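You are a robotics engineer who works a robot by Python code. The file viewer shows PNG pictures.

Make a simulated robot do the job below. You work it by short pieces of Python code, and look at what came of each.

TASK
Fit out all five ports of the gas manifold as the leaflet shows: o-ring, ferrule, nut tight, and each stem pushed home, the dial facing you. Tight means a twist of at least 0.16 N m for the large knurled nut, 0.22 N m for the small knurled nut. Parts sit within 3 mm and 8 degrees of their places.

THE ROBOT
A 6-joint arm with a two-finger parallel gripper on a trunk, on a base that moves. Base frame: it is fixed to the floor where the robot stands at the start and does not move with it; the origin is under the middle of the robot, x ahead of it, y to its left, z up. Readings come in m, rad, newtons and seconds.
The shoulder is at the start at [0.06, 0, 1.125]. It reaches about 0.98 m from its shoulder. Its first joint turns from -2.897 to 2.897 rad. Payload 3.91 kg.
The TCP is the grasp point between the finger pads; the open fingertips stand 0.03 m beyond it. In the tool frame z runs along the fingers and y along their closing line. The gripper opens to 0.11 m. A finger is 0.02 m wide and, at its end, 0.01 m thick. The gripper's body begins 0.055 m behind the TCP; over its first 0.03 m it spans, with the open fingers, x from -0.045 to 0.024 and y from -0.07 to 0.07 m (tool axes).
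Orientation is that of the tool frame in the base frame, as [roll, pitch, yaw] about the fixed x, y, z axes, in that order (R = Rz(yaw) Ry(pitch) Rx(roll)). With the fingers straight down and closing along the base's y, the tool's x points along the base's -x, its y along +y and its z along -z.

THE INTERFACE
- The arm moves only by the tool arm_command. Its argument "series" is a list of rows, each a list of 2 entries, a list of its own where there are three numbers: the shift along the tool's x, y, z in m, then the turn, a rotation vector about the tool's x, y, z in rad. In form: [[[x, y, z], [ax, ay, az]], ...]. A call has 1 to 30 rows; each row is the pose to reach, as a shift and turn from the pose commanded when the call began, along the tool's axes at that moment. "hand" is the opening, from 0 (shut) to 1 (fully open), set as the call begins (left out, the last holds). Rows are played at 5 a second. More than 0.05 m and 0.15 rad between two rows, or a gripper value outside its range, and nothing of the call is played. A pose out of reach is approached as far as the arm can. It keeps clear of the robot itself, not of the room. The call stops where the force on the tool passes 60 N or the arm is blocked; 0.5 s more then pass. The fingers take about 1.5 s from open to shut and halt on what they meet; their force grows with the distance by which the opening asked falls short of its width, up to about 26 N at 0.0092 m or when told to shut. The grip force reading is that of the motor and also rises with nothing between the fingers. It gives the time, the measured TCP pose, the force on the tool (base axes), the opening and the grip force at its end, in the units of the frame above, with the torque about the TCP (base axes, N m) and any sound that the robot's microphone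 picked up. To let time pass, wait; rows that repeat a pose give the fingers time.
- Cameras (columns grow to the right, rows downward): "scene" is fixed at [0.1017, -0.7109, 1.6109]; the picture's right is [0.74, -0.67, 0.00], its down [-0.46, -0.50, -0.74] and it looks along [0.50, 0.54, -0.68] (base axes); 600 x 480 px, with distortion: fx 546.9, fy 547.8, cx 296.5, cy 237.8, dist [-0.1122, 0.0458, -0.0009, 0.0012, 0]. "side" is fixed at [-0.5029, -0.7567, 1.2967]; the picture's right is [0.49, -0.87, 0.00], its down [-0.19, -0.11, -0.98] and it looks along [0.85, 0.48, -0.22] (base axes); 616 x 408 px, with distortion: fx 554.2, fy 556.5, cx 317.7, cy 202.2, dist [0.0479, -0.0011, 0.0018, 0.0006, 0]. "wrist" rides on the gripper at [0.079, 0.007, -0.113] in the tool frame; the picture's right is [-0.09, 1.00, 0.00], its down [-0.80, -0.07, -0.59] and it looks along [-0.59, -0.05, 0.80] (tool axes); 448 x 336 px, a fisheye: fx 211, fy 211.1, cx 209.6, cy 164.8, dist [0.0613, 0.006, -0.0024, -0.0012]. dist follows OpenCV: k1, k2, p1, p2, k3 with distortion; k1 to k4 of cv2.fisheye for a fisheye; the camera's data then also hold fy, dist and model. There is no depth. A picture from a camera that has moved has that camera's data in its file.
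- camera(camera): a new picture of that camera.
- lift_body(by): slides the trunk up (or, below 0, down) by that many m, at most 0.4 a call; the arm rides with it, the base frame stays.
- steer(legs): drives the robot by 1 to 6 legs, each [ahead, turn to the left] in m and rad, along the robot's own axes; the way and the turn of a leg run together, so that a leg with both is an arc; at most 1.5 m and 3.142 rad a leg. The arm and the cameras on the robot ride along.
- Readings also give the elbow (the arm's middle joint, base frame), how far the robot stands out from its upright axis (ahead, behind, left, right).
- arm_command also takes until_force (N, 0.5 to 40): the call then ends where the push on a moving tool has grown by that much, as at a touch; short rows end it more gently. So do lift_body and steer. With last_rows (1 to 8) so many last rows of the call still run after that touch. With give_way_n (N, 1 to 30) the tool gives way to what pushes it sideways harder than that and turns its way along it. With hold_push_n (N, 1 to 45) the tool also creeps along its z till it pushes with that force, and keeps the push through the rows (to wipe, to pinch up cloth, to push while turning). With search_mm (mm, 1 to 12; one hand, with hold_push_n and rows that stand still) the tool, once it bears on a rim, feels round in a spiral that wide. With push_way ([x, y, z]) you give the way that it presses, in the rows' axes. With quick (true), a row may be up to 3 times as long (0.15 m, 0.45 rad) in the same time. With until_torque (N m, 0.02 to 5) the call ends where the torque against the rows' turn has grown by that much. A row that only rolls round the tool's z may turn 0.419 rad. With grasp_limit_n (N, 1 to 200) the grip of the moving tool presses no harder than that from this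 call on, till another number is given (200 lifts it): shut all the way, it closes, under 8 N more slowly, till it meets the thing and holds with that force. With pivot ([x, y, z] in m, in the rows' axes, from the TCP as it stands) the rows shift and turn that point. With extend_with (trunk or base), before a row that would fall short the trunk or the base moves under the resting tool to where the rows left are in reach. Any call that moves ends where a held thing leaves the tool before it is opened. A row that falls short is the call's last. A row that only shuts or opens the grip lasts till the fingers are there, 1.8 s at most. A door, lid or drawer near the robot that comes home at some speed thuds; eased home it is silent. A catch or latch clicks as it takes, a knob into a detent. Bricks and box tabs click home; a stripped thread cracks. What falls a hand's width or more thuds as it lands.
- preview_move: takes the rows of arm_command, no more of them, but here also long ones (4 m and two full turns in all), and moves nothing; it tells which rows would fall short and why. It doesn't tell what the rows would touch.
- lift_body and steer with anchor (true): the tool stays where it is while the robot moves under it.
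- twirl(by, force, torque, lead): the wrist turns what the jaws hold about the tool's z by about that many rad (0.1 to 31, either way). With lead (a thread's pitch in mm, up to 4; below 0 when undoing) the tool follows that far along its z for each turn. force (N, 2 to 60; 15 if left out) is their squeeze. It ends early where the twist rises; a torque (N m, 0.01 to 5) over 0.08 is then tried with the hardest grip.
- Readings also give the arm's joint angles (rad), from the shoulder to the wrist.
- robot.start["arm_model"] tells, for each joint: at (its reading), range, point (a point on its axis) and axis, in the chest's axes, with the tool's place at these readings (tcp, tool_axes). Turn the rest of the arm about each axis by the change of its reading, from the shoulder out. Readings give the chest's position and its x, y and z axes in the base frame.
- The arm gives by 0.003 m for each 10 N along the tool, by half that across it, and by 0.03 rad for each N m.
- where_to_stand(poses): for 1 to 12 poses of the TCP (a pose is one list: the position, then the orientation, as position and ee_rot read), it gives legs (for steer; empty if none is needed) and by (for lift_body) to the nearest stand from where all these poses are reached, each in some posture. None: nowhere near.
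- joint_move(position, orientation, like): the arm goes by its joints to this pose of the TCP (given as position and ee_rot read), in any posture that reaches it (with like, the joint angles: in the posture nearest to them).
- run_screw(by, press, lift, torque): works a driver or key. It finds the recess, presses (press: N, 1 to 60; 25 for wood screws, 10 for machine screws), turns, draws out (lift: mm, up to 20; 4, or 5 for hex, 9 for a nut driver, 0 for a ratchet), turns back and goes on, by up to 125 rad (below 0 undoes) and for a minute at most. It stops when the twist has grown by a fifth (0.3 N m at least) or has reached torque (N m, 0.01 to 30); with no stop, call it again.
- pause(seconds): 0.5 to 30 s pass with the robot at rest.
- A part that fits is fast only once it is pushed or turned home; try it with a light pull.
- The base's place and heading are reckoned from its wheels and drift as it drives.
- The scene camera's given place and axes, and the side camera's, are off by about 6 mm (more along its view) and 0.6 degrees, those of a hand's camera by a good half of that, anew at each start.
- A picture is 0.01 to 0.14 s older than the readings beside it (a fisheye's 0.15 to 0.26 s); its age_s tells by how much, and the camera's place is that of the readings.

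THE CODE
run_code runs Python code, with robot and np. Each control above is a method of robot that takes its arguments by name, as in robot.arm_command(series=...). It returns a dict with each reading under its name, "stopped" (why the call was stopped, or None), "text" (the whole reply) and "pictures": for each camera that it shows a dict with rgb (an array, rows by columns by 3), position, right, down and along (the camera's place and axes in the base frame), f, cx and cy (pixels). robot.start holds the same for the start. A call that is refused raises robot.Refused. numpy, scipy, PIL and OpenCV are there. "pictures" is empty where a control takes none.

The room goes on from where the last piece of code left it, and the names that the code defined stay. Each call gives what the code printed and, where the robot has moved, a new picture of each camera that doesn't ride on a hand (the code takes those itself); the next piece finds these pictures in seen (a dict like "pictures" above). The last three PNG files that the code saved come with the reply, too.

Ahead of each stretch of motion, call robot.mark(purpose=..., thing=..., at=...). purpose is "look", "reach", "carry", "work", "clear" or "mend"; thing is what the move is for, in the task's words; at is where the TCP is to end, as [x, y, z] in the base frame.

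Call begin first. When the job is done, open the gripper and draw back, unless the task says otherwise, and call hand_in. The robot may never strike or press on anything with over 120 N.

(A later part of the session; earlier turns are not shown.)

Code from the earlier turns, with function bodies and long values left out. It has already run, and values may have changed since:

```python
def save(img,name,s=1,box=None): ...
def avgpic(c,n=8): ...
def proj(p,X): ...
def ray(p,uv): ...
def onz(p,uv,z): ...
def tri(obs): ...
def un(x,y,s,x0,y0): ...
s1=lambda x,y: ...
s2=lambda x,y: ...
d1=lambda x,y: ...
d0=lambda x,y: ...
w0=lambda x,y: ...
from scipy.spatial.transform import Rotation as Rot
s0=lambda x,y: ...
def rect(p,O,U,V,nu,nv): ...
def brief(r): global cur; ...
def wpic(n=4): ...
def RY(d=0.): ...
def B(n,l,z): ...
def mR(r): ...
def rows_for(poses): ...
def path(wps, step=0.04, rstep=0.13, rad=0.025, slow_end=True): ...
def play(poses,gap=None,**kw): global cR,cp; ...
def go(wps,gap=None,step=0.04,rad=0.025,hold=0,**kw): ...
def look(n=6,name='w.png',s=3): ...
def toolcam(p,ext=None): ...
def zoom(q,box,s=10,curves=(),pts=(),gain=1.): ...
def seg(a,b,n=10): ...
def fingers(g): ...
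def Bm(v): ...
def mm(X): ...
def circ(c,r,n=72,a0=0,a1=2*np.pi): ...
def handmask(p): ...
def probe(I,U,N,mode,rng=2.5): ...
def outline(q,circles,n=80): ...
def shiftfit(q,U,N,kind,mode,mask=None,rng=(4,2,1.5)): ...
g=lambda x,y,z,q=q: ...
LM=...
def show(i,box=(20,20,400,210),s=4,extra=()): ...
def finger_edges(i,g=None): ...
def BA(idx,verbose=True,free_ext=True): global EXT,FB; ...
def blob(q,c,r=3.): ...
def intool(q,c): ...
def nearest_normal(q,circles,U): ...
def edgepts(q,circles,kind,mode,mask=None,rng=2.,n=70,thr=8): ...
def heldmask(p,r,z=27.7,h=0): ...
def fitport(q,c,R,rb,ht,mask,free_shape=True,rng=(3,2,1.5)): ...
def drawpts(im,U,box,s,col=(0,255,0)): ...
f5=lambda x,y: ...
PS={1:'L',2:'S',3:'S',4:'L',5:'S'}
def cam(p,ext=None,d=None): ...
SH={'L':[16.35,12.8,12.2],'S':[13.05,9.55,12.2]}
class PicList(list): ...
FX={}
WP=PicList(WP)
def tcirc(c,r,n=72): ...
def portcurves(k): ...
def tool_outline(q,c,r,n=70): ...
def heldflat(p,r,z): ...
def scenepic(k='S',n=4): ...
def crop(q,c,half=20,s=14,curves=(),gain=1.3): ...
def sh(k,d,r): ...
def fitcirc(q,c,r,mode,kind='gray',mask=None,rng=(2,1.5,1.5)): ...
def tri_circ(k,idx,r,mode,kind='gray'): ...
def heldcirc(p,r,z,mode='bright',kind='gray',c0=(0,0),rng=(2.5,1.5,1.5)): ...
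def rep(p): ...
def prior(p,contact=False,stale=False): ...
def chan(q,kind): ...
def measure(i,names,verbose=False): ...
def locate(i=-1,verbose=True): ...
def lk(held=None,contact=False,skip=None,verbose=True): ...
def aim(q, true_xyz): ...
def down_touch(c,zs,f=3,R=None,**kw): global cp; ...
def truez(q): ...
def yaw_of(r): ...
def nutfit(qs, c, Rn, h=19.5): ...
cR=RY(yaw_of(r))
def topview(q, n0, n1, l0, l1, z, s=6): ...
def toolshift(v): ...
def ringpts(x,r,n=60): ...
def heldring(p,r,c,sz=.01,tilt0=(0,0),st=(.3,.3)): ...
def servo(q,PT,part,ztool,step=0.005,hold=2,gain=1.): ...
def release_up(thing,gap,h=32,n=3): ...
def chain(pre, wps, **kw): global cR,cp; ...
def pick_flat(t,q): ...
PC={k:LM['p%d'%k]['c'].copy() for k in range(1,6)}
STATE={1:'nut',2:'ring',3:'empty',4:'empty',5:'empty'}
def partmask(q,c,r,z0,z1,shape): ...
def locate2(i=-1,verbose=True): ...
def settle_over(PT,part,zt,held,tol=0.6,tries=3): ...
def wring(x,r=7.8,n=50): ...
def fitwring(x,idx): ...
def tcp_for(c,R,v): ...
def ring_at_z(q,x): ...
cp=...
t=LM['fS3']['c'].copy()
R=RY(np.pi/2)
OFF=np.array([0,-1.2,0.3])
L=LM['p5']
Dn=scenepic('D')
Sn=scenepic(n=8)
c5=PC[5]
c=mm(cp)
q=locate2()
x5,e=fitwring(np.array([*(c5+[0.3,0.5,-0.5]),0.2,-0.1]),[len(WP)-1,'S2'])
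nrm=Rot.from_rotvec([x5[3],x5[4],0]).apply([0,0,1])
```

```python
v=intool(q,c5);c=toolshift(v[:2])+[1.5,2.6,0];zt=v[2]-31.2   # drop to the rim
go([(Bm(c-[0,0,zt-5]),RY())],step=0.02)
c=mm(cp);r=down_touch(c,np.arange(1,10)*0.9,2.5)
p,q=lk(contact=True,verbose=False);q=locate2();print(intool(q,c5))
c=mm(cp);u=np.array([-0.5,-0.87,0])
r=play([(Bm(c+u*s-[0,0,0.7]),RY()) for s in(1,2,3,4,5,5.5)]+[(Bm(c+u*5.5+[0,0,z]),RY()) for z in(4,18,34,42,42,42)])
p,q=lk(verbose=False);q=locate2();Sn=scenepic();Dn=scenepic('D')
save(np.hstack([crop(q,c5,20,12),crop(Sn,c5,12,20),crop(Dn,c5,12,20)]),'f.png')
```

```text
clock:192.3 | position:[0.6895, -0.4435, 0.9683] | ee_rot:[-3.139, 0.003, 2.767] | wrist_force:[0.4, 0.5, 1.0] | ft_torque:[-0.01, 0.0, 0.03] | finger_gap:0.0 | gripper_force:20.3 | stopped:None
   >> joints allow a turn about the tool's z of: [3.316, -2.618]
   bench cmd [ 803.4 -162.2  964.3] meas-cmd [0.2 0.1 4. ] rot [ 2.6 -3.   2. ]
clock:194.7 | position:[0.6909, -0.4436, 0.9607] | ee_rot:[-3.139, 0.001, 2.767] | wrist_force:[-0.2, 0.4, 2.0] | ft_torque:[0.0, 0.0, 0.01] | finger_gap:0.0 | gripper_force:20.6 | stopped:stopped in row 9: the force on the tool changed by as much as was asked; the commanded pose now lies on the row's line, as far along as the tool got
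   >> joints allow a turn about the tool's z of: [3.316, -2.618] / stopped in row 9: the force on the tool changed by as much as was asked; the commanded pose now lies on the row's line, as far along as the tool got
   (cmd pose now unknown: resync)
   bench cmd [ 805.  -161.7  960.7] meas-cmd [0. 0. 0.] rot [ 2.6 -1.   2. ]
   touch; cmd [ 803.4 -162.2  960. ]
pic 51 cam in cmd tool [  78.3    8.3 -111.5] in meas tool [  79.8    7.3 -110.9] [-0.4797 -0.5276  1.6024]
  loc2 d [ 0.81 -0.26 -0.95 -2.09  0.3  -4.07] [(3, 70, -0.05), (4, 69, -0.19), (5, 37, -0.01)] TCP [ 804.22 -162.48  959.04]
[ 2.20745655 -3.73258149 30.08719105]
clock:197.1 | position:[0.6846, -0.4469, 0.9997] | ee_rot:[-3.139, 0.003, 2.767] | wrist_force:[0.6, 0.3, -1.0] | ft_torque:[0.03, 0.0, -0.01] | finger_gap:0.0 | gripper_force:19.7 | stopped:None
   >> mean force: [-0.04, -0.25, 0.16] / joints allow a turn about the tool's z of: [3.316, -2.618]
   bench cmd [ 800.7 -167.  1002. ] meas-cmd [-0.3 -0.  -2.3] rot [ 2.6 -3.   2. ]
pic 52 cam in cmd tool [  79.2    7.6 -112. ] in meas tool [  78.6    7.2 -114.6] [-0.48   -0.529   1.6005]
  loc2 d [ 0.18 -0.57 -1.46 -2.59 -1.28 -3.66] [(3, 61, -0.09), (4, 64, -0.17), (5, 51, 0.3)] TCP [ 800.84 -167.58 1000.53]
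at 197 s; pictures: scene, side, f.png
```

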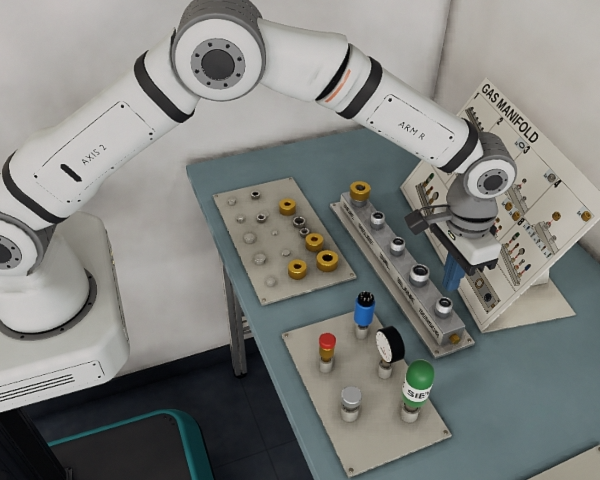

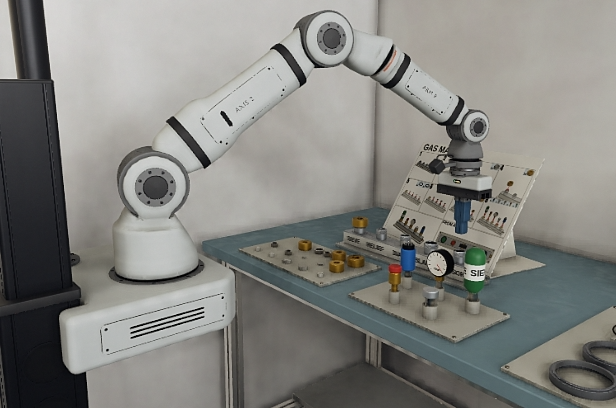

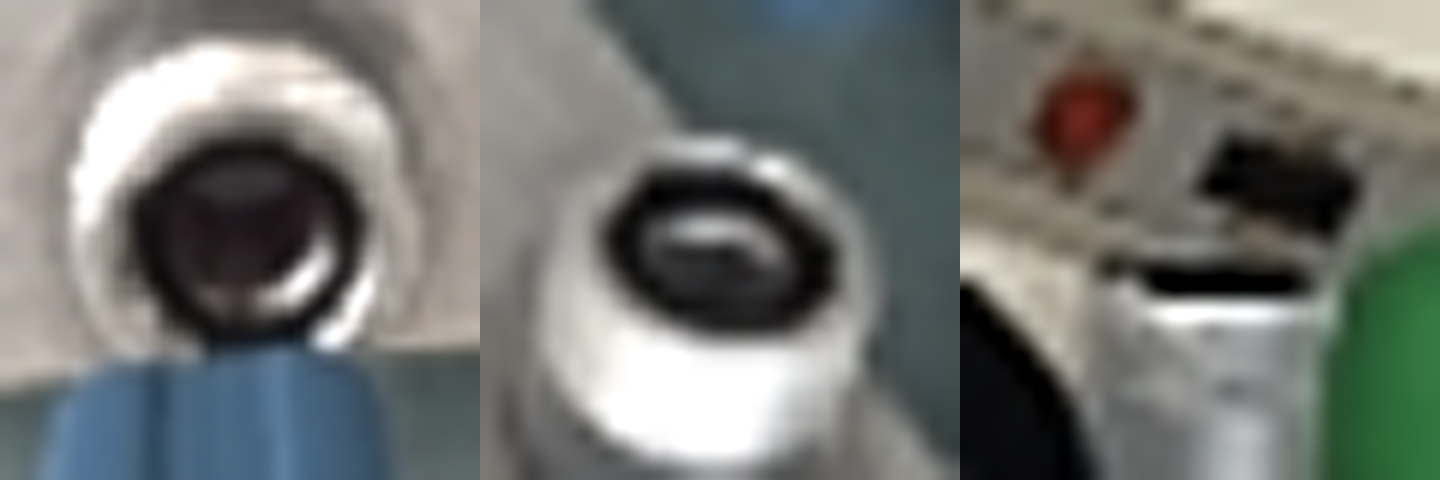

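```python
FX['S2'].update(rgb=Sn['rgb'],f32=Sn['f32'])
ims=[]
for k,idx in((5,[len(WP)-1,'S2']),(3,[40,41,'S2']),(2,[34,35,'S2'])):
    x,e=fitwring(np.array([*(PC[k]+[0,0,-1.5]),0,0]),idx);print(k,(x[:3]-PC[k]).round(2),x[3:].round(2),round(e,2))
    ims.append(np.vstack([crop(cam(WP[idx[0]]),PC[k],20,12,[(wring(x),(0,255,0))]+portcurves('p%d'%k)),crop(Sn,PC[k],12,20,[(wring(x),(0,255,0))]),crop(Dn,PC[k],12,20,[(wring(x),(0,255,0))])]))
save(np.hstack(ims),'f.png')
```

```text
5 [ 0.71  0.81 -1.5 ] [-0.11  0.03] 0.23
3 [-0.77 -0.45  0.82] [-0.09  0.02] 0.32
2 [-0.42 -0.36  0.35] [-0.09  0.  ] 0.38
at 197 s; pictures: f.png
```

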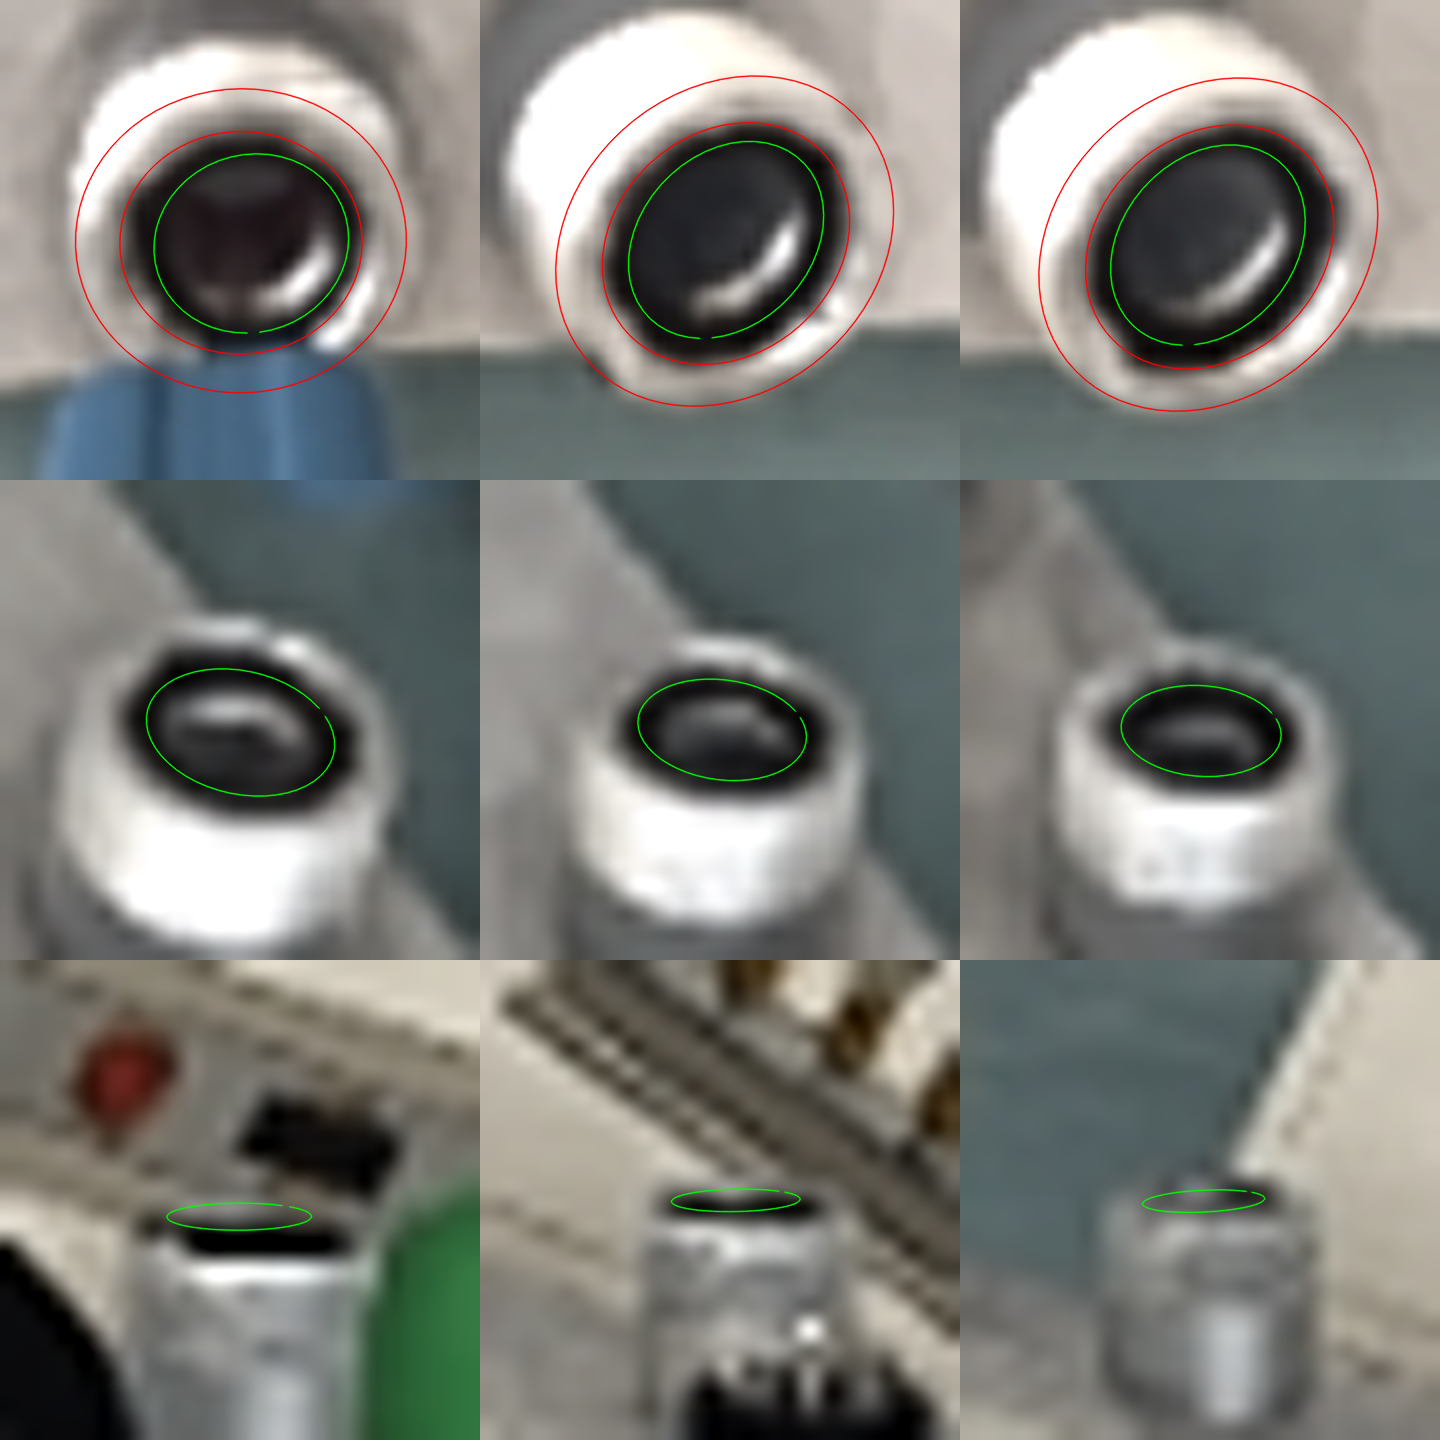

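```python
t=LM['fS3']['c'].copy();t[2]=875.1;R=RY(np.pi/2);OFF=np.array([-0.8,-1.0,-0.5])
robot.mark(purpose='reach',thing='small ferrule',at=Bm([t[0],t[1],900.5]).tolist())
go([(Bm([785,-70,1000]),RY(.25)),(Bm([720,70,985]),RY(1.1)),(Bm([t[0],t[1],955]+OFF),R),(Bm([t[0],t[1],918]+OFF),R)],gap=0.028,rad=0.04,hold=2)
def grip_ferrule(k,r):
    t=LM[k]['c'].copy();t[2]=875.1
    p,q=lk();f=fitcirc(q,t,r,'bright');print(intool(q,t),f)
    if f and np.linalg.norm(f[0]-t)<1.5: t=(t+f[0])/2
    servo(q,t,[0,0],25.2,step=0.008,hold=0)
    play([(cp,cR)]*4,gap=0.0,grasp_limit_n=12)
    LM[k]['gone']=len(WP)
    p,q=lk();v=intool(q,t);h=heldcirc(p,r,v[2]);print('ferrule in tool',v.round(2),h)
    return p,q,t,h[0]
p,q,t,h=grip_ferrule('fS3',8.3)
save(zoom(toolcam(p),np.array([178,100,248,165]),12,[(tcirc(h,8.3),(0,255,0))],gain=1.3),'f.png')
```

```text
clock:200.6 | position:[0.6749, -0.1148, 0.9131] | ee_rot:[3.14, -0.005, -1.942] | wrist_force:[0.6, 0.9, 0.2] | ft_torque:[-0.02, 0.01, 0.0] | finger_gap:0.028 | gripper_force:0.0 | stopped:None
   >> mean force: [-0.06, -0.21, -0.17] / joints allow a turn about the tool's z of: [4.363, -1.571]
   bench cmd [669.2 137.  917.5] meas-cmd [ 1.1  1.7 -4.4] rot [-1.6  5.  -1.4]
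pic 53 cam in cmd tool [  76.6    5.1 -111.1] in meas tool [  78.9    6.5 -115.1] [-0.4785 -0.5215  1.5987]
 pic 53 d [ 1.22  0.71 -2.3  -5.16  1.09  0.91] prior [ 1.   1.1 -2.  -5.3  1.2  0.4] ['ms1', 'nS2', 'fL1', 'fS3'] cost 10.8 TCP [670.46 137.73 915.2 ]
[-0.50023671  0.37345941 40.10150083] (array([669.60159275, 137.43372584, 875.1       ]), np.float64(8.46), np.float64(0.28), np.float64(0.7625))
clock:201.7 | position:[0.6741, -0.1139, 0.9002] | ee_rot:[3.139, -0.005, -1.944] | wrist_force:[-0.2, 0.7, -0.5] | ft_torque:[0.02, 0.0, -0.02] | finger_gap:0.028 | gripper_force:0.0 | stopped:None
   >> joints allow a turn about the tool's z of: [4.363, -1.571]
   bench cmd [668.6 137.2 902.6] meas-cmd [ 0.7  2.1 -2.4] rot [-2.6  5.   0.6]
clock:203.5 | position:[0.6752, -0.1143, 0.9017] | ee_rot:[3.139, -0.005, -1.944] | wrist_force:[-0.8, -0.3, 0.0] | ft_torque:[-0.04, 0.03, -0.03] | finger_gap:0.0182 | gripper_force:10.3 | stopped:None
   >> mean force: [-0.22, -0.13, 0.58] / joints allow a turn about the tool's z of: [4.363, -1.571]
   bench cmd [668.6 137.2 902.6] meas-cmd [ 1.8  2.1 -0.9] rot [-2.6  5.   0.6]
pic 54 cam in cmd tool [  77.2    6.5 -110.1] in meas tool [  79.8    8.6 -110.6] [-0.4785 -0.5208  1.5988]
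 pic 54 d [ 0.82  0.36 -1.65 -5.6   1.92 -0.61] prior [ 0.8  1.1 -1.1 -5.5  1.9 -0.5] ['nS2', 'fL1'] cost 1.6 TCP [669.46 137.58 900.95]
ferrule in tool [-0.29 -0.41 25.85] (array([-0.04,  0.13, 25.85]), np.float64(0.46), np.float64(0.2))
at 204 s; pictures: scene, side, f.png
```

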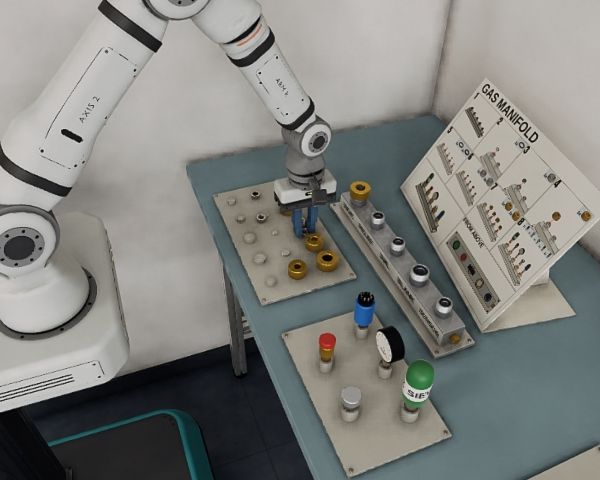

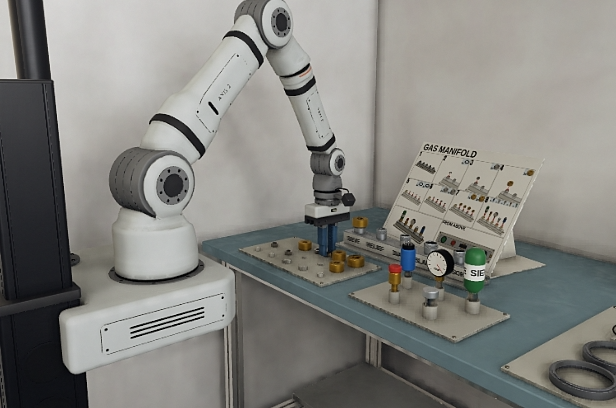

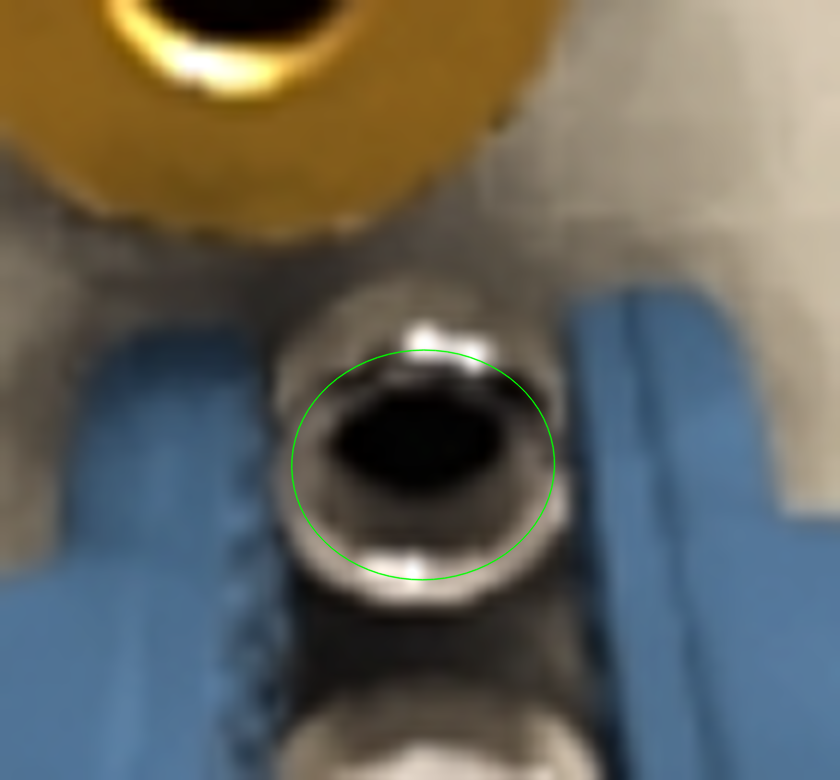

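```python
def carry_ferrule(k,h,r,via,thing):
    PT=PC[k].copy();OFFP=np.array([-0.2+h[0],-0.8,1.5])
    robot.mark(purpose='carry',thing=thing,at=Bm(PT+[0,0,h[2]+9.4]).tolist())
    c=mm(cp)
    go([(Bm(c+[0,0,50]),cR)]+via+[(Bm([PT[0],PT[1],1000]+OFFP),RY()),(Bm(PT+[0,0,h[2]+19]+OFFP),RY())],rad=0.035,hold=2)
    held=(r+3,h[2]+10,10)
    p,q=lk(held=held,verbose=False);q=locate2();h2=heldcirc(p,r,h[2],c0=h[:2]);print(intool(q,PT).round(2),h2)
    return PT,held,p,q,h2[0]
def fpic(p,q,PT,h,r,k):
    pt=intool(q,PT);R_=SH[PS[k]][0]
    return zoom(toolcam(p),np.array([178,95,248,165]),10,[(tcirc(h,r+1.1),(0,255,0)),(tcirc(h+[0,0,9.5],r+1.1),(0,0,255)),(tcirc(pt,R_),(255,0,0)),(tcirc(pt+[0,0,12.2],R_),(255,0,0))],gain=1.3)
def seat_ferrule(k,PT,h,r,held):
    p,q,e=settle_over(PT,h[:2],h[2]+12.2,held,tol=0.55)
    down_touch(mm(cp),np.arange(1,11)*0.7,3)
    p,q=lk(held=held,contact=True,verbose=False);q=locate2();v=intool(q,PT);h2=heldcirc(p,r,h[2],c0=h[:2])
    print('seated: port in tool',v.round(2),'ferrule',h2,'top over rim',round(v[2]-h[2],2))
    return p,q,v
PT,held,p,q,h2=carry_ferrule(2,h,8.3,[(Bm([745,100,1000]),RY(0.35))],'small ferrule')
a=fpic(p,q,PT,h2,8.3,2);hh=(h+h2)/2
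p,q,v=seat_ferrule(2,PT,hh,8.3,held)
save(np.hstack([a,fpic(p,q,PT,hh,8.3,2)]),'f.png')
```

```text
clock:207.2 | position:[0.7713, -0.2213, 0.9752] | ee_rot:[-3.134, -0.004, 2.767] | wrist_force:[-0.6, 0.8, -0.3] | ft_torque:[0.01, 0.03, 0.02] | finger_gap:0.0182 | gripper_force:10.7 | stopped:None
   >> mean force: [0.23, 0.08, -0.47] / joints allow a turn about the tool's z of: [2.793, -2.967]
   bench cmd [799.2  73.8 975.3] meas-cmd [-0.2  0.9 -0.1] rot [7.6 4.  2. ]
pic 55 cam in cmd tool [  79.     8.4 -113.3] in meas tool [  79.2    6.5 -113.1] [-0.4714 -0.5304  1.5967]
  loc2 d [ 0.39  0.17 -1.   -7.65  4.12 -2.44] [(2, 34, 0.21), (3, 70, 0.11), (4, 68, -0.1)] TCP [799.56  73.97 974.31]
[-0.03  0.98 45.35] (array([-0.11, -0.1 , 25.85]), np.float64(0.89), np.float64(0.19))
clock:208.1 | position:[0.773, -0.2207, 0.9656] | ee_rot:[-3.135, -0.002, 2.767] | wrist_force:[0.4, -0.3, 0.4] | ft_torque:[-0.04, 0.0, -0.02] | finger_gap:0.0182 | gripper_force:10.0 | stopped:None
   >> mean force: [0.42, -0.29, -0.06] / joints allow a turn about the tool's z of: [2.793, -2.967]
   bench cmd [799.1  74.8 968. ] meas-cmd [ 1.2  1.1 -2.4] rot [6.6 2.  2. ]
pic 56 cam in cmd tool [  77.7    9.1 -111.5] in meas tool [  79.1    7.1 -113.8] [-0.4742 -0.5297  1.5974]
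  loc2 d [ 0.18  0.71 -0.56 -6.59  2.86 -2.16] [(2, 30, -0.0), (3, 70, 0.1), (4, 70, -0.1)] TCP [799.3   75.48 967.45]
  in tool [-0.22 -0.62 38.5 ] off 0.65
clock:209.0 | position:[0.773, -0.2207, 0.9653] | ee_rot:[-3.135, -0.004, 2.767] | wrist_force:[-0.1, -0.8, 0.5] | ft_torque:[-0.01, -0.01, 0.0] | finger_gap:0.0182 | gripper_force:10.1 | stopped:None
   >> mean force: [0.18, -0.1, -0.38] / joints allow a turn about the tool's z of: [2.793, -2.967]
   bench cmd [799.3  74.1 967.6] meas-cmd [ 1.   1.7 -2.3] rot [6.6 4.  2. ]
pic 57 cam in cmd tool [  77.7    9.7 -111.7] in meas tool [  79.2    7.1 -113.7] [-0.474  -0.5296  1.5975]
  loc2 d [ 0.26  1.23 -0.58 -6.76  4.01 -2.02] [(2, 29, 0.09), (3, 70, 0.1), (4, 70, -0.11)] TCP [799.53  75.36 966.99]
  in tool [-0.04 -0.5  38.03] off 0.52
clock:210.5 | position:[0.7728, -0.2194, 0.9652] | ee_rot:[-3.135, -0.004, 2.767] | wrist_force:[-0.7, -0.8, 0.2] | ft_torque:[0.01, 0.03, 0.02] | finger_gap:0.0182 | gripper_force:9.9 | stopped:stopped in row 5: the force on the tool changed by as much as was asked; the commanded pose now lies on the row's line, as far along as the tool got
   >> joints allow a turn about the tool's z of: [2.793, -2.967] / stopped in row 5: the force on the tool changed by as much as was asked; the commanded pose now lies on the row's line, as far along as the tool got
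   (cmd pose now unknown: resync)
   bench cmd [799.6  77.  965.2] meas-cmd [0. 0. 0.] rot [6.6 4.  2. ]
   touch; cmd [799.3  74.1 965. ]
pic 58 cam in cmd tool [  78.6   10.  -112.3] in meas tool [  79.5    6.2 -111.8] [-0.4747 -0.5271  1.5953]
  loc2 d [ 0.23  1.21 -0.06 -5.33  4.27 -0.97] [(2, 27, 0.2), (3, 70, 0.15), (4, 69, -0.1)] TCP [799.5   75.34 964.97]
seated: port in tool [-0.06 -0.55 36.01] ferrule (array([-0.13,  0.02, 25.85]), np.float64(0.81), np.float64(0.19)) top over rim 10.16
at 210 s; pictures: scene, side, f.png
```

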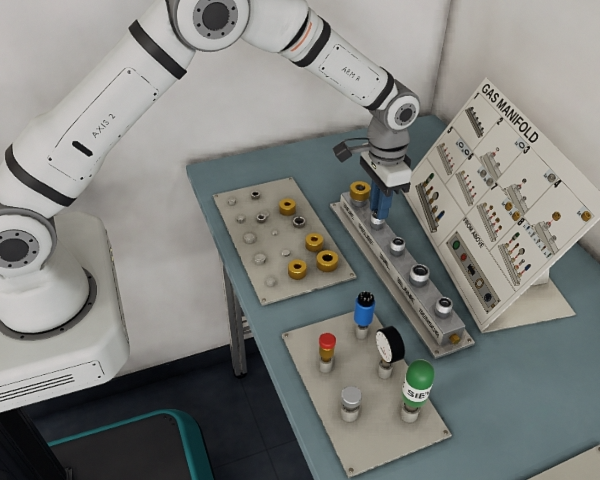

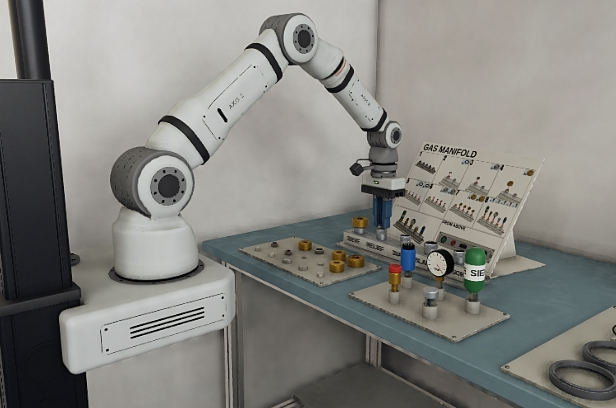

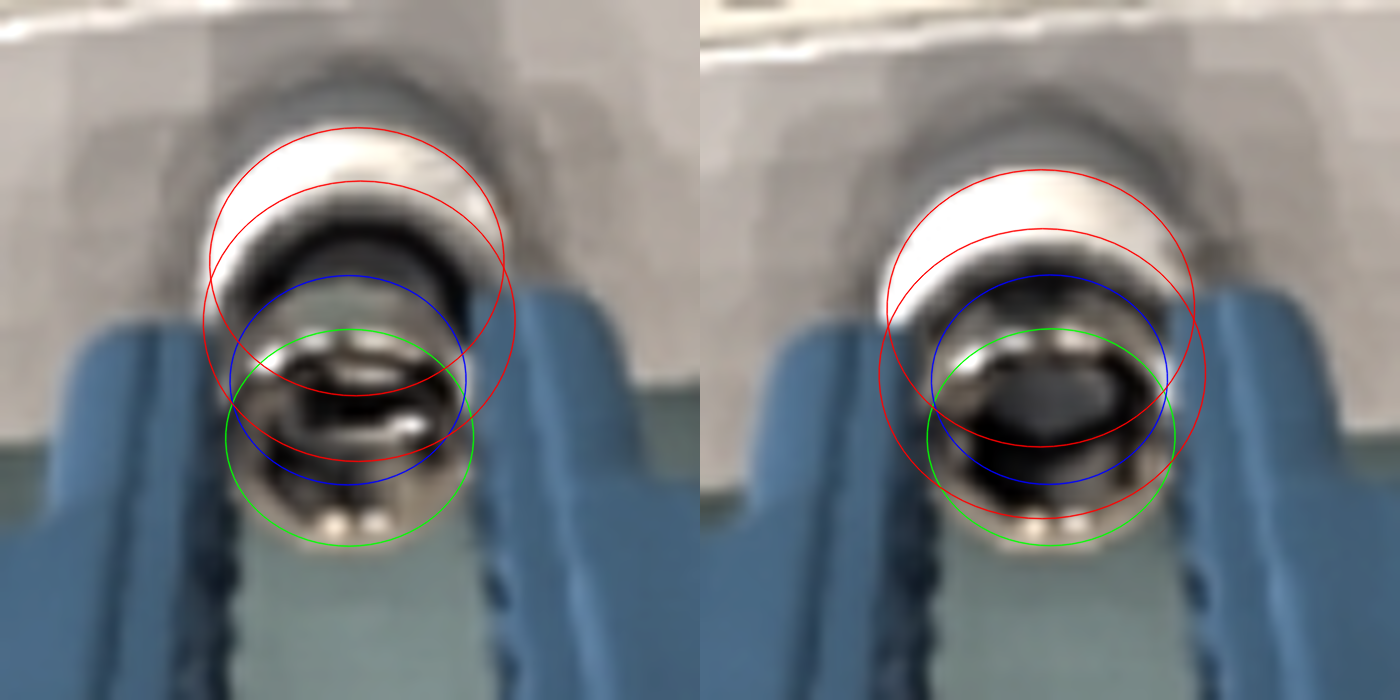

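```python
play(release_up('small ferrule',0.028,h=34),gap=0.028);STATE[2]='ferrule'
t=LM['fS2']['c'].copy();R=RY(0.86);OFF=np.array([-0.5,-1.0,0.3])
robot.mark(purpose='reach',thing='small ferrule',at=Bm([t[0],t[1],900.5]).tolist())
go([(Bm([735,115,995]),RY(.3)),(Bm([t[0],t[1],955]+OFF),R),(Bm([t[0],t[1],918]+OFF),R)],rad=0.04,hold=2)
Sn=scenepic();Dn=scenepic('D');ft=PC[2]+[0,0,9.5];cs=[(circ(ft,9.4),(0,255,0))]
b=np.hstack([crop(Sn,ft,12,20),crop(Sn,ft,12,20,cs),crop(Dn,ft,12,20,cs)])
p,q,t,h=grip_ferrule('fS2',8.3)
save(np.vstack([b,zoom(toolcam(p),np.array([153,110,273,165]),12,[(tcirc(h,8.3),(0,255,0))],gain=1.3)]),'f.png')
```

```text
clock:212.4 | position:[0.7716, -0.22, 0.9986] | ee_rot:[-3.135, -0.004, 2.767] | wrist_force:[-0.1, 0.0, -0.2] | ft_torque:[0.03, -0.02, 0.0] | finger_gap:0.0282 | gripper_force:0.1 | stopped:None
   >> joints allow a turn about the tool's z of: [2.793, -2.967]
   bench cmd [799.3  74.1 999. ] meas-cmd [-0.5  1.9 -0.4] rot [6.6 4.  2. ]
clock:214.8 | position:[0.6372, -0.0222, 0.9177] | ee_rot:[-3.134, -0.004, -2.66] | wrist_force:[-0.3, -0.2, 0.0] | ft_torque:[0.04, -0.02, -0.01] | finger_gap:0.0282 | gripper_force:0.0 | stopped:None
   >> mean force: [0.14, -0.56, -0.44] / joints allow a turn about the tool's z of: [3.491, -2.443]
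   bench cmd [600.3 209.9 918.3] meas-cmd [ 1.3  1.4 -0.6] rot [7.6 4.  5.8]
pic 59 cam in cmd tool [  76.1    8.4 -111. ] in meas tool [  78.5    7.2 -111.3] [-0.4737 -0.5286  1.6031]
 pic 59 d [ 1.25  1.86 -2.21 -6.89 -1.98 -7.76] prior [ 0.8  1.1 -0.7 -7.3 -1.8 -6.6] ['sc2', 'nS3', 'nS2', 'fL1', 'fS2'] cost 12.6 TCP [601.52 211.79 916.09]
[ 0.97920281  0.25056549 40.98874589] (array([600.14959274, 210.5471953 , 875.1       ]), np.float64(8.42), np.float64(0.29), np.float64(0.875))
clock:215.8 | position:[0.6357, -0.0222, 0.9004] | ee_rot:[-3.136, -0.004, -2.663] | wrist_force:[0.3, 0.9, 0.3] | ft_torque:[0.01, 0.03, 0.0] | finger_gap:0.0282 | gripper_force:0.3 | stopped:None
   >> joints allow a turn about the tool's z of: [3.491, -2.443]
   bench cmd [599.1 209.2 902.5] meas-cmd [ 1.   1.6 -2.1] rot [5.6 4.  8.8]
clock:217.6 | position:[0.6353, -0.0231, 0.9008] | ee_rot:[-3.137, -0.004, -2.658] | wrist_force:[-0.9, 0.8, 0.5] | ft_torque:[0.02, 0.05, -0.02] | finger_gap:0.0182 | gripper_force:10.6 | stopped:None
   >> mean force: [-0.27, 0.17, 0.53] / joints allow a turn about the tool's z of: [3.491, -2.443]
   bench cmd [599.1 209.2 902.5] meas-cmd [ 1.   0.6 -1.7] rot [4.6 4.  3.8]
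pic 60 cam in cmd tool [  75.9    8.  -110.3] in meas tool [  77.4    7.5 -111.7] [-0.4741 -0.5284  1.5986]
 pic 60 d [ 1.15  1.11 -2.04 -6.14 -1.39 -4.88] prior [ 0.9  0.8 -1.3 -6.5 -1.2 -3.4] ['sc2', 'nS3', 'nS2', 'fL1'] cost 4.4 TCP [600.28 210.27 900.47]
ferrule in tool [-0.57  0.3  25.36] (array([-0.39,  0.23, 25.36]), np.float64(0.46), np.float64(0.32))
at 218 s; pictures: scene, side, f.png
```

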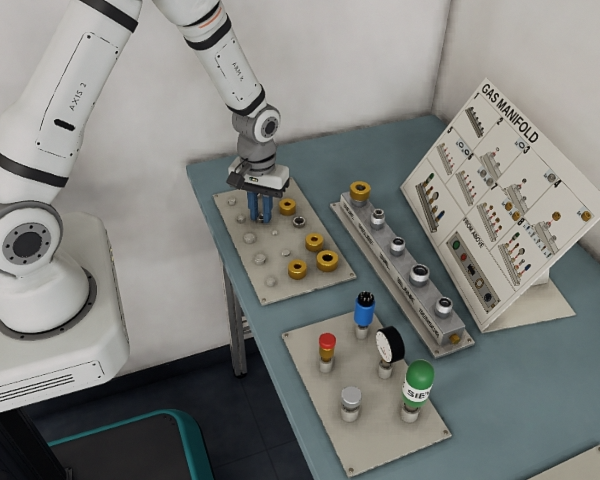

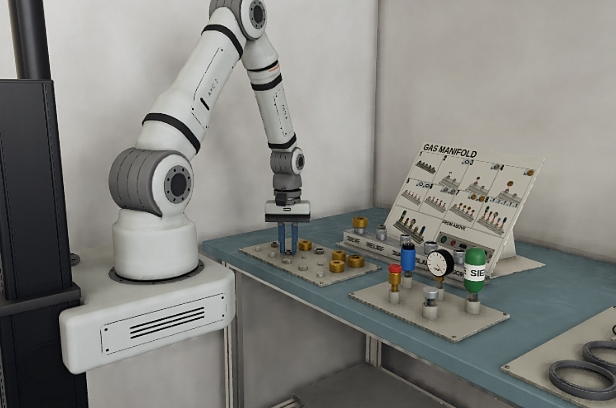

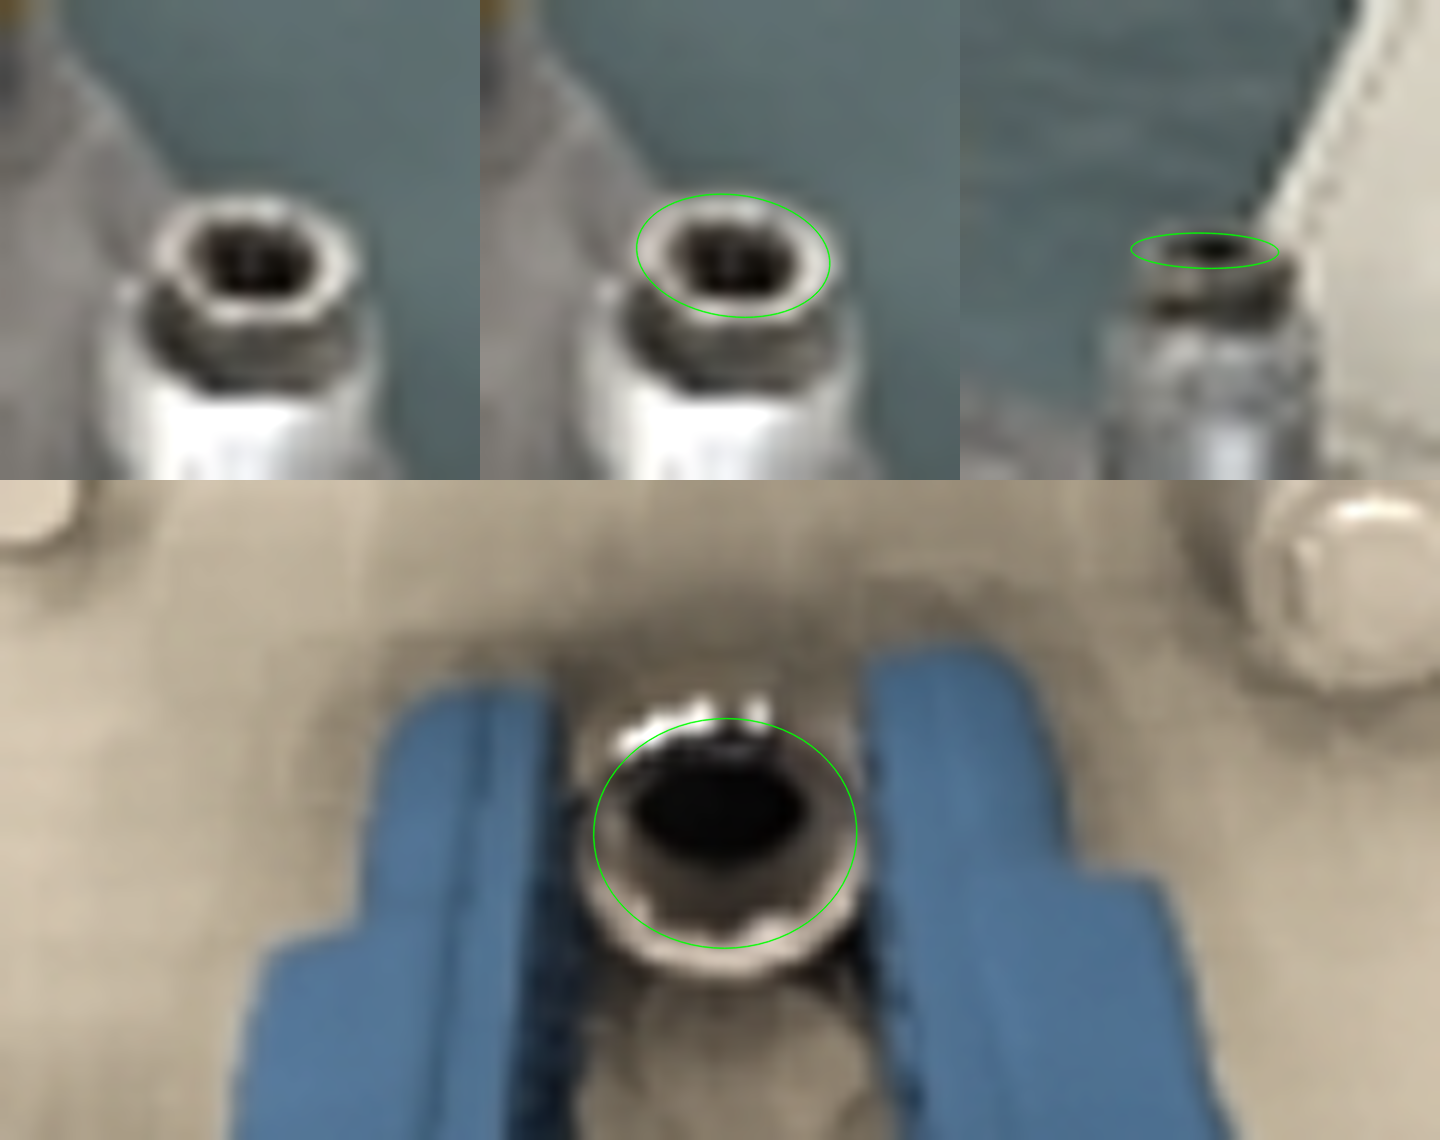

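```python
PT,held,p,q,h2=carry_ferrule(3,h,8.3,[(Bm([735,60,1005]),RY(0.2))],'small ferrule')
a=fpic(p,q,PT,h2,8.3,3);hh=(h+h2)/2
def seat_ferrule(k,PT,h,r,held):
    p,q,e=settle_over(PT,h[:2],h[2]+12.2,held,tol=0.7)
    down_touch(mm(cp),np.arange(1,11)*0.7,3)
    p,q=lk(held=held,contact=True,verbose=False);q=locate2();v=intool(q,PT);h2=heldcirc(p,r,h[2],c0=h[:2])
    print('seated: port in tool',v.round(2),'ferrule',h2,'top over rim',round(v[2]-h[2],2))
    return p,q,v
p,q,v=seat_ferrule(3,PT,hh,8.3,held)
save(np.hstack([a,fpic(p,q,PT,hh,8.3,3)]),'f.png')
```

```text
clock:220.3 | position:[0.7422, -0.2954, 0.9747] | ee_rot:[-3.139, 0.003, 2.771] | wrist_force:[0.2, 0.3, -0.5] | ft_torque:[0.0, -0.01, -0.01] | finger_gap:0.0182 | gripper_force:10.1 | stopped:None
   >> mean force: [0.71, -0.03, -0.32] / joints allow a turn about the tool's z of: [2.967, -2.793]
   bench cmd [799.7  -6.7 974.8] meas-cmd [-0.9  1.8 -0.1] rot [ 2.6 -3.  -2. ]
pic 61 cam in cmd tool [  78.8    7.9 -110.3] in meas tool [  77.5    6.  -110.6] [-0.4823 -0.532   1.5943]
  loc2 d [ 0.55 -0.25 -1.65 -3.2  -3.2   2.16] [(2, 44, -0.03), (3, 33, 0.13), (4, 68, -0.1), (5, 60, -0.11)] TCP [800.28  -6.96 973.18]
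[ 0.1   1.2  44.21] (array([-0.3 , -0.14, 25.36]), np.float64(0.38), np.float64(0.29))
clock:221.2 | position:[0.7444, -0.294, 0.9671] | ee_rot:[-3.139, 0.003, 2.771] | wrist_force:[-0.1, 0.2, 0.2] | ft_torque:[-0.02, -0.01, -0.01] | finger_gap:0.0182 | gripper_force:9.9 | stopped:None
   >> mean force: [0.09, -0.02, -0.79] / joints allow a turn about the tool's z of: [2.967, -2.967]
   bench cmd [799.3  -5.6 968.2] meas-cmd [ 1.1  2.7 -1.1] rot [ 2.6 -3.  -2. ]
pic 62 cam in cmd tool [  77.9    9.1 -110.6] in meas tool [  78.6    6.3 -112. ] [-0.4823 -0.5319  1.5943]
  loc2 d [ 1.15  0.47 -1.69 -3.4  -3.23  1.85] [(2, 41, 0.0), (3, 30, 0.14), (4, 70, -0.11), (5, 61, -0.09)] TCP [800.43  -5.09 966.49]
  in tool [ 0.23 -0.69 37.52] off 0.94
clock:222.1 | position:[0.7431, -0.2958, 0.9674] | ee_rot:[-3.139, 0.003, 2.771] | wrist_force:[-0.7, -0.7, 0.3] | ft_torque:[-0.04, 0.0, 0.01] | finger_gap:0.0182 | gripper_force:9.8 | stopped:None
   >> mean force: [-0.35, 0.27, -0.1] / joints allow a turn about the tool's z of: [2.967, -2.967]
   bench cmd [798.7  -6.3 968.2] meas-cmd [ 1.1  1.3 -0.8] rot [ 2.6 -3.  -2. ]
pic 63 cam in cmd tool [  78.     8.8 -110.3] in meas tool [  78.7    7.4 -111.4] [-0.4829 -0.5322  1.5952]
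  loc2 d [ 0.58  0.76 -1.18 -3.24 -3.37  1.34] [(2, 40, -0.06), (3, 28, 0.1), (4, 69, -0.2), (5, 61, -0.1)] TCP [799.29  -5.54 967.03]
  in tool [-0.9  -0.25 38.07] off 0.63
clock:224.5 | position:[0.7423, -0.2949, 0.964] | ee_rot:[-3.139, 0.003, 2.771] | wrist_force:[0.0, 1.1, 1.3] | ft_torque:[0.02, 0.03, 0.04] | finger_gap:0.0182 | gripper_force:10.0 | stopped:stopped in row 10: the force on the tool changed by as much as was asked; the commanded pose now lies on the row's line, as far along as the tool got
   >> joints allow a turn about the tool's z of: [2.967, -2.967] / stopped in row 10: the force on the tool changed by as much as was asked; the commanded pose now lies on the row's line, as far along as the tool got
   (cmd pose now unknown: resync)
   bench cmd [798.7  -4.4 964. ] meas-cmd [0. 0. 0.] rot [ 2.6 -3.  -2. ]
   touch; cmd [798.7  -6.3 964.4]
pic 64 cam in cmd tool [  79.     9.3 -112.4] in meas tool [  78.7    7.3 -113.1] [-0.4818 -0.5306  1.5947]
  loc2 d [ 0.72  0.85 -0.73 -2.81 -2.68  2.08] [(2, 43, -0.1), (3, 26, 0.14), (4, 70, -0.2), (5, 62, -0.11)] TCP [799.43  -5.44 963.71]
seated: port in tool [-0.8  -0.37 34.75] ferrule (array([-0.1 , -0.08, 25.36]), np.float64(0.35), np.float64(0.27)) top over rim 9.39
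at 225 s; pictures: scene, side, f.png
```

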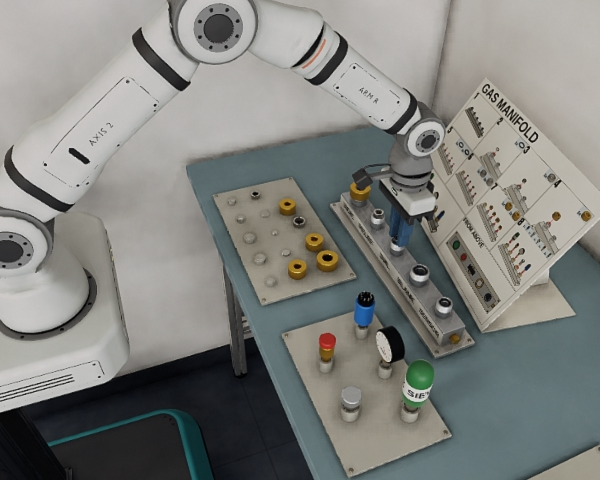

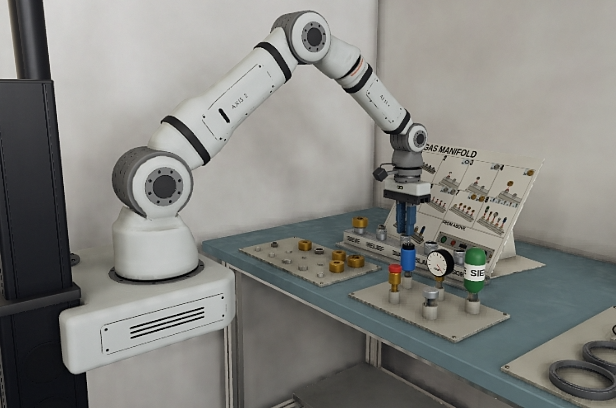

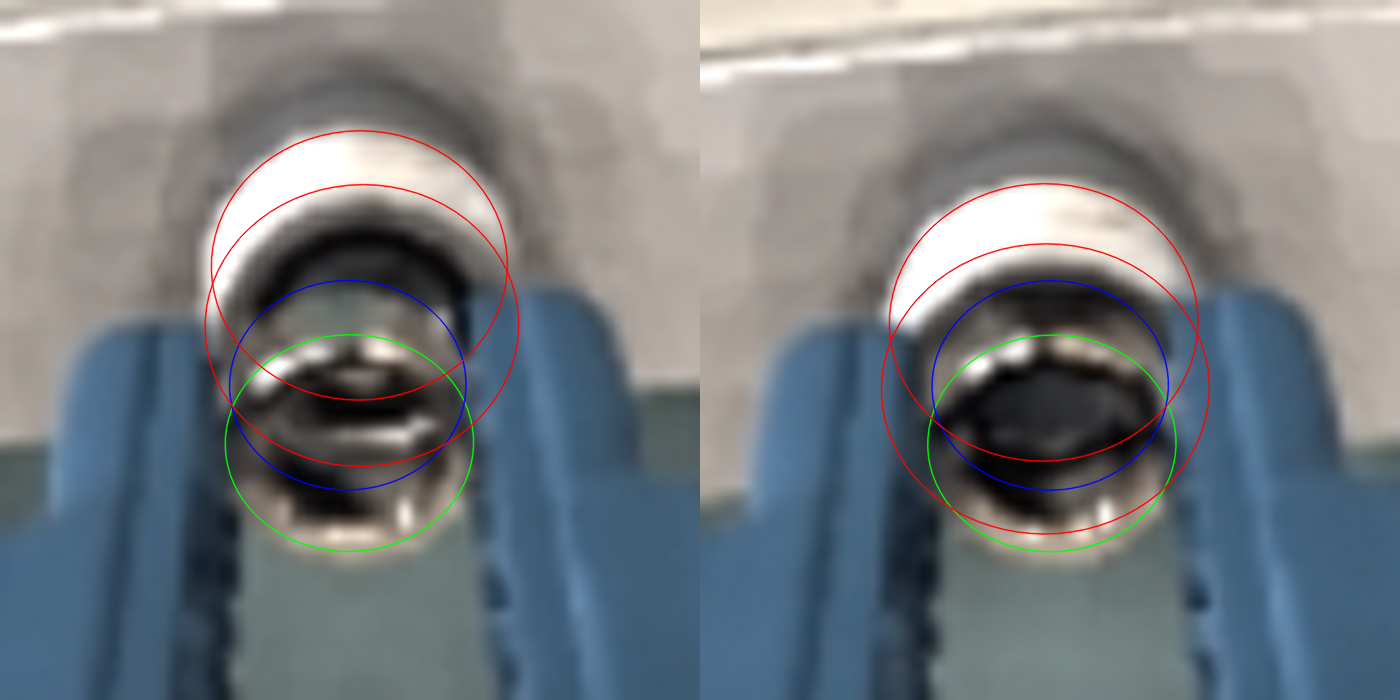

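```python
play(release_up('small ferrule',0.034,h=34),gap=0.034);STATE[3]='ferrule'
t=LM['fL1']['c'].copy();R=RY();OFF=np.array([-0.5,-1.0,1.0])
robot.mark(purpose='reach',thing='large ferrule',at=Bm([t[0],t[1],900.5]).tolist())
go([(Bm([745,50,1000]),R),(Bm([t[0],t[1],965]+OFF),R),(Bm([t[0],t[1],922]+OFF),R)],rad=0.04,hold=2)
Sn=scenepic();Dn=scenepic('D');ft=PC[3]+[0,0,9.5];cs=[(circ(ft,9.4),(0,255,0))]
b=np.hstack([crop(Sn,ft,12,20),crop(Sn,ft,12,20,cs),crop(Dn,ft,12,20,cs)])
p,q,t,h=grip_ferrule('fL1',11.5)
save(np.vstack([b,zoom(toolcam(p),np.array([153,105,273,165]),12,[(tcirc(h,11.5),(0,255,0))],gain=1.3)]),'f.png')
```

```text
clock:226.6 | position:[0.7431, -0.2953, 0.997] | ee_rot:[-3.139, 0.003, 2.771] | wrist_force:[0.7, -0.3, -0.4] | ft_torque:[0.0, -0.01, -0.01] | finger_gap:0.0339 | gripper_force:0.2 | stopped:None
   >> joints allow a turn about the tool's z of: [2.967, -2.967]
   bench cmd [798.7  -6.3 998.4] meas-cmd [ 0.9  1.8 -1.4] rot [ 2.6 -3.  -2. ]
clock:228.7 | position:[0.6891, -0.0816, 0.9212] | ee_rot:[-3.139, 0.003, 2.771] | wrist_force:[0.0, 0.0, 0.5] | ft_torque:[0.02, -0.02, -0.02] | finger_gap:0.0339 | gripper_force:0.0 | stopped:None
   >> mean force: [0.31, 0.47, -0.2] / joints allow a turn about the tool's z of: [2.618, -3.316]
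   bench cmd [671.  170.9 923. ] meas-cmd [ 0.5  3.9 -1.8] rot [ 2.6 -3.  -2. ]
pic 65 cam in cmd tool [  78.1   10.7 -109.6] in meas tool [  78.3    6.7 -111.7] [-0.4833 -0.53    1.5933]
 pic 65 d [-0.38  3.08 -2.3  -1.95 -2.99  1.45] prior [ 0.5  2.5 -1.4 -2.8 -3.   2.1] ['sc3', 'sc4', 'sc6', 'nS3', 'nS1', 'nS2', 'nL2', 'fL1', 'fS1'] cost 22.6 TCP [670.61 174.01 920.7 ]
[-0.74108631 -1.98882775 45.60744009] (array([670.92399702, 172.07296896, 875.1       ]), np.float64(11.43), np.float64(0.21), np.float64(0.825))
clock:229.8 | position:[0.6878, -0.0851, 0.8999] | ee_rot:[-3.139, 0.003, 2.771] | wrist_force:[-0.4, 0.0, 0.6] | ft_torque:[0.02, -0.03, 0.04] | finger_gap:0.0339 | gripper_force:0.0 | stopped:None
   >> joints allow a turn about the tool's z of: [2.618, -3.316]
   bench cmd [671.4 169.  902.6] meas-cmd [ 0.1  2.1 -2.7] rot [ 2.6 -3.  -2. ]
clock:231.4 | position:[0.688, -0.0851, 0.9004] | ee_rot:[-3.139, 0.002, 2.771] | wrist_force:[1.1, -0.3, 0.5] | ft_torque:[-0.03, 0.03, -0.01] | finger_gap:0.0243 | gripper_force:10.7 | stopped:None
   >> mean force: [0.0, -0.02, 0.75] / joints allow a turn about the tool's z of: [2.618, -3.316]
   bench cmd [671.4 169.  902.6] meas-cmd [ 0.3  2.2 -2.2] rot [ 2.6 -2.  -2. ]
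pic 66 cam in cmd tool [  78.6    7.9 -110.7] in meas tool [  78.6    5.5 -113.1] [-0.4807 -0.5312  1.594 ]
 pic 66 d [-0.05  1.81 -2.23 -3.91 -2.07  0.84] prior [ 0.3  0.8 -1.1 -3.7 -2.   1.5] ['sc4', 'nS3', 'nS1', 'nS2', 'nL2', 'fS1'] cost 7.8 TCP [671.4  170.83 900.36]
ferrule in tool [ 0.24  1.27 25.26] (array([ 0.49,  0.  , 25.26]), np.float64(0.44), np.float64(0.2))
at 231 s; pictures: scene, side, f.png
```

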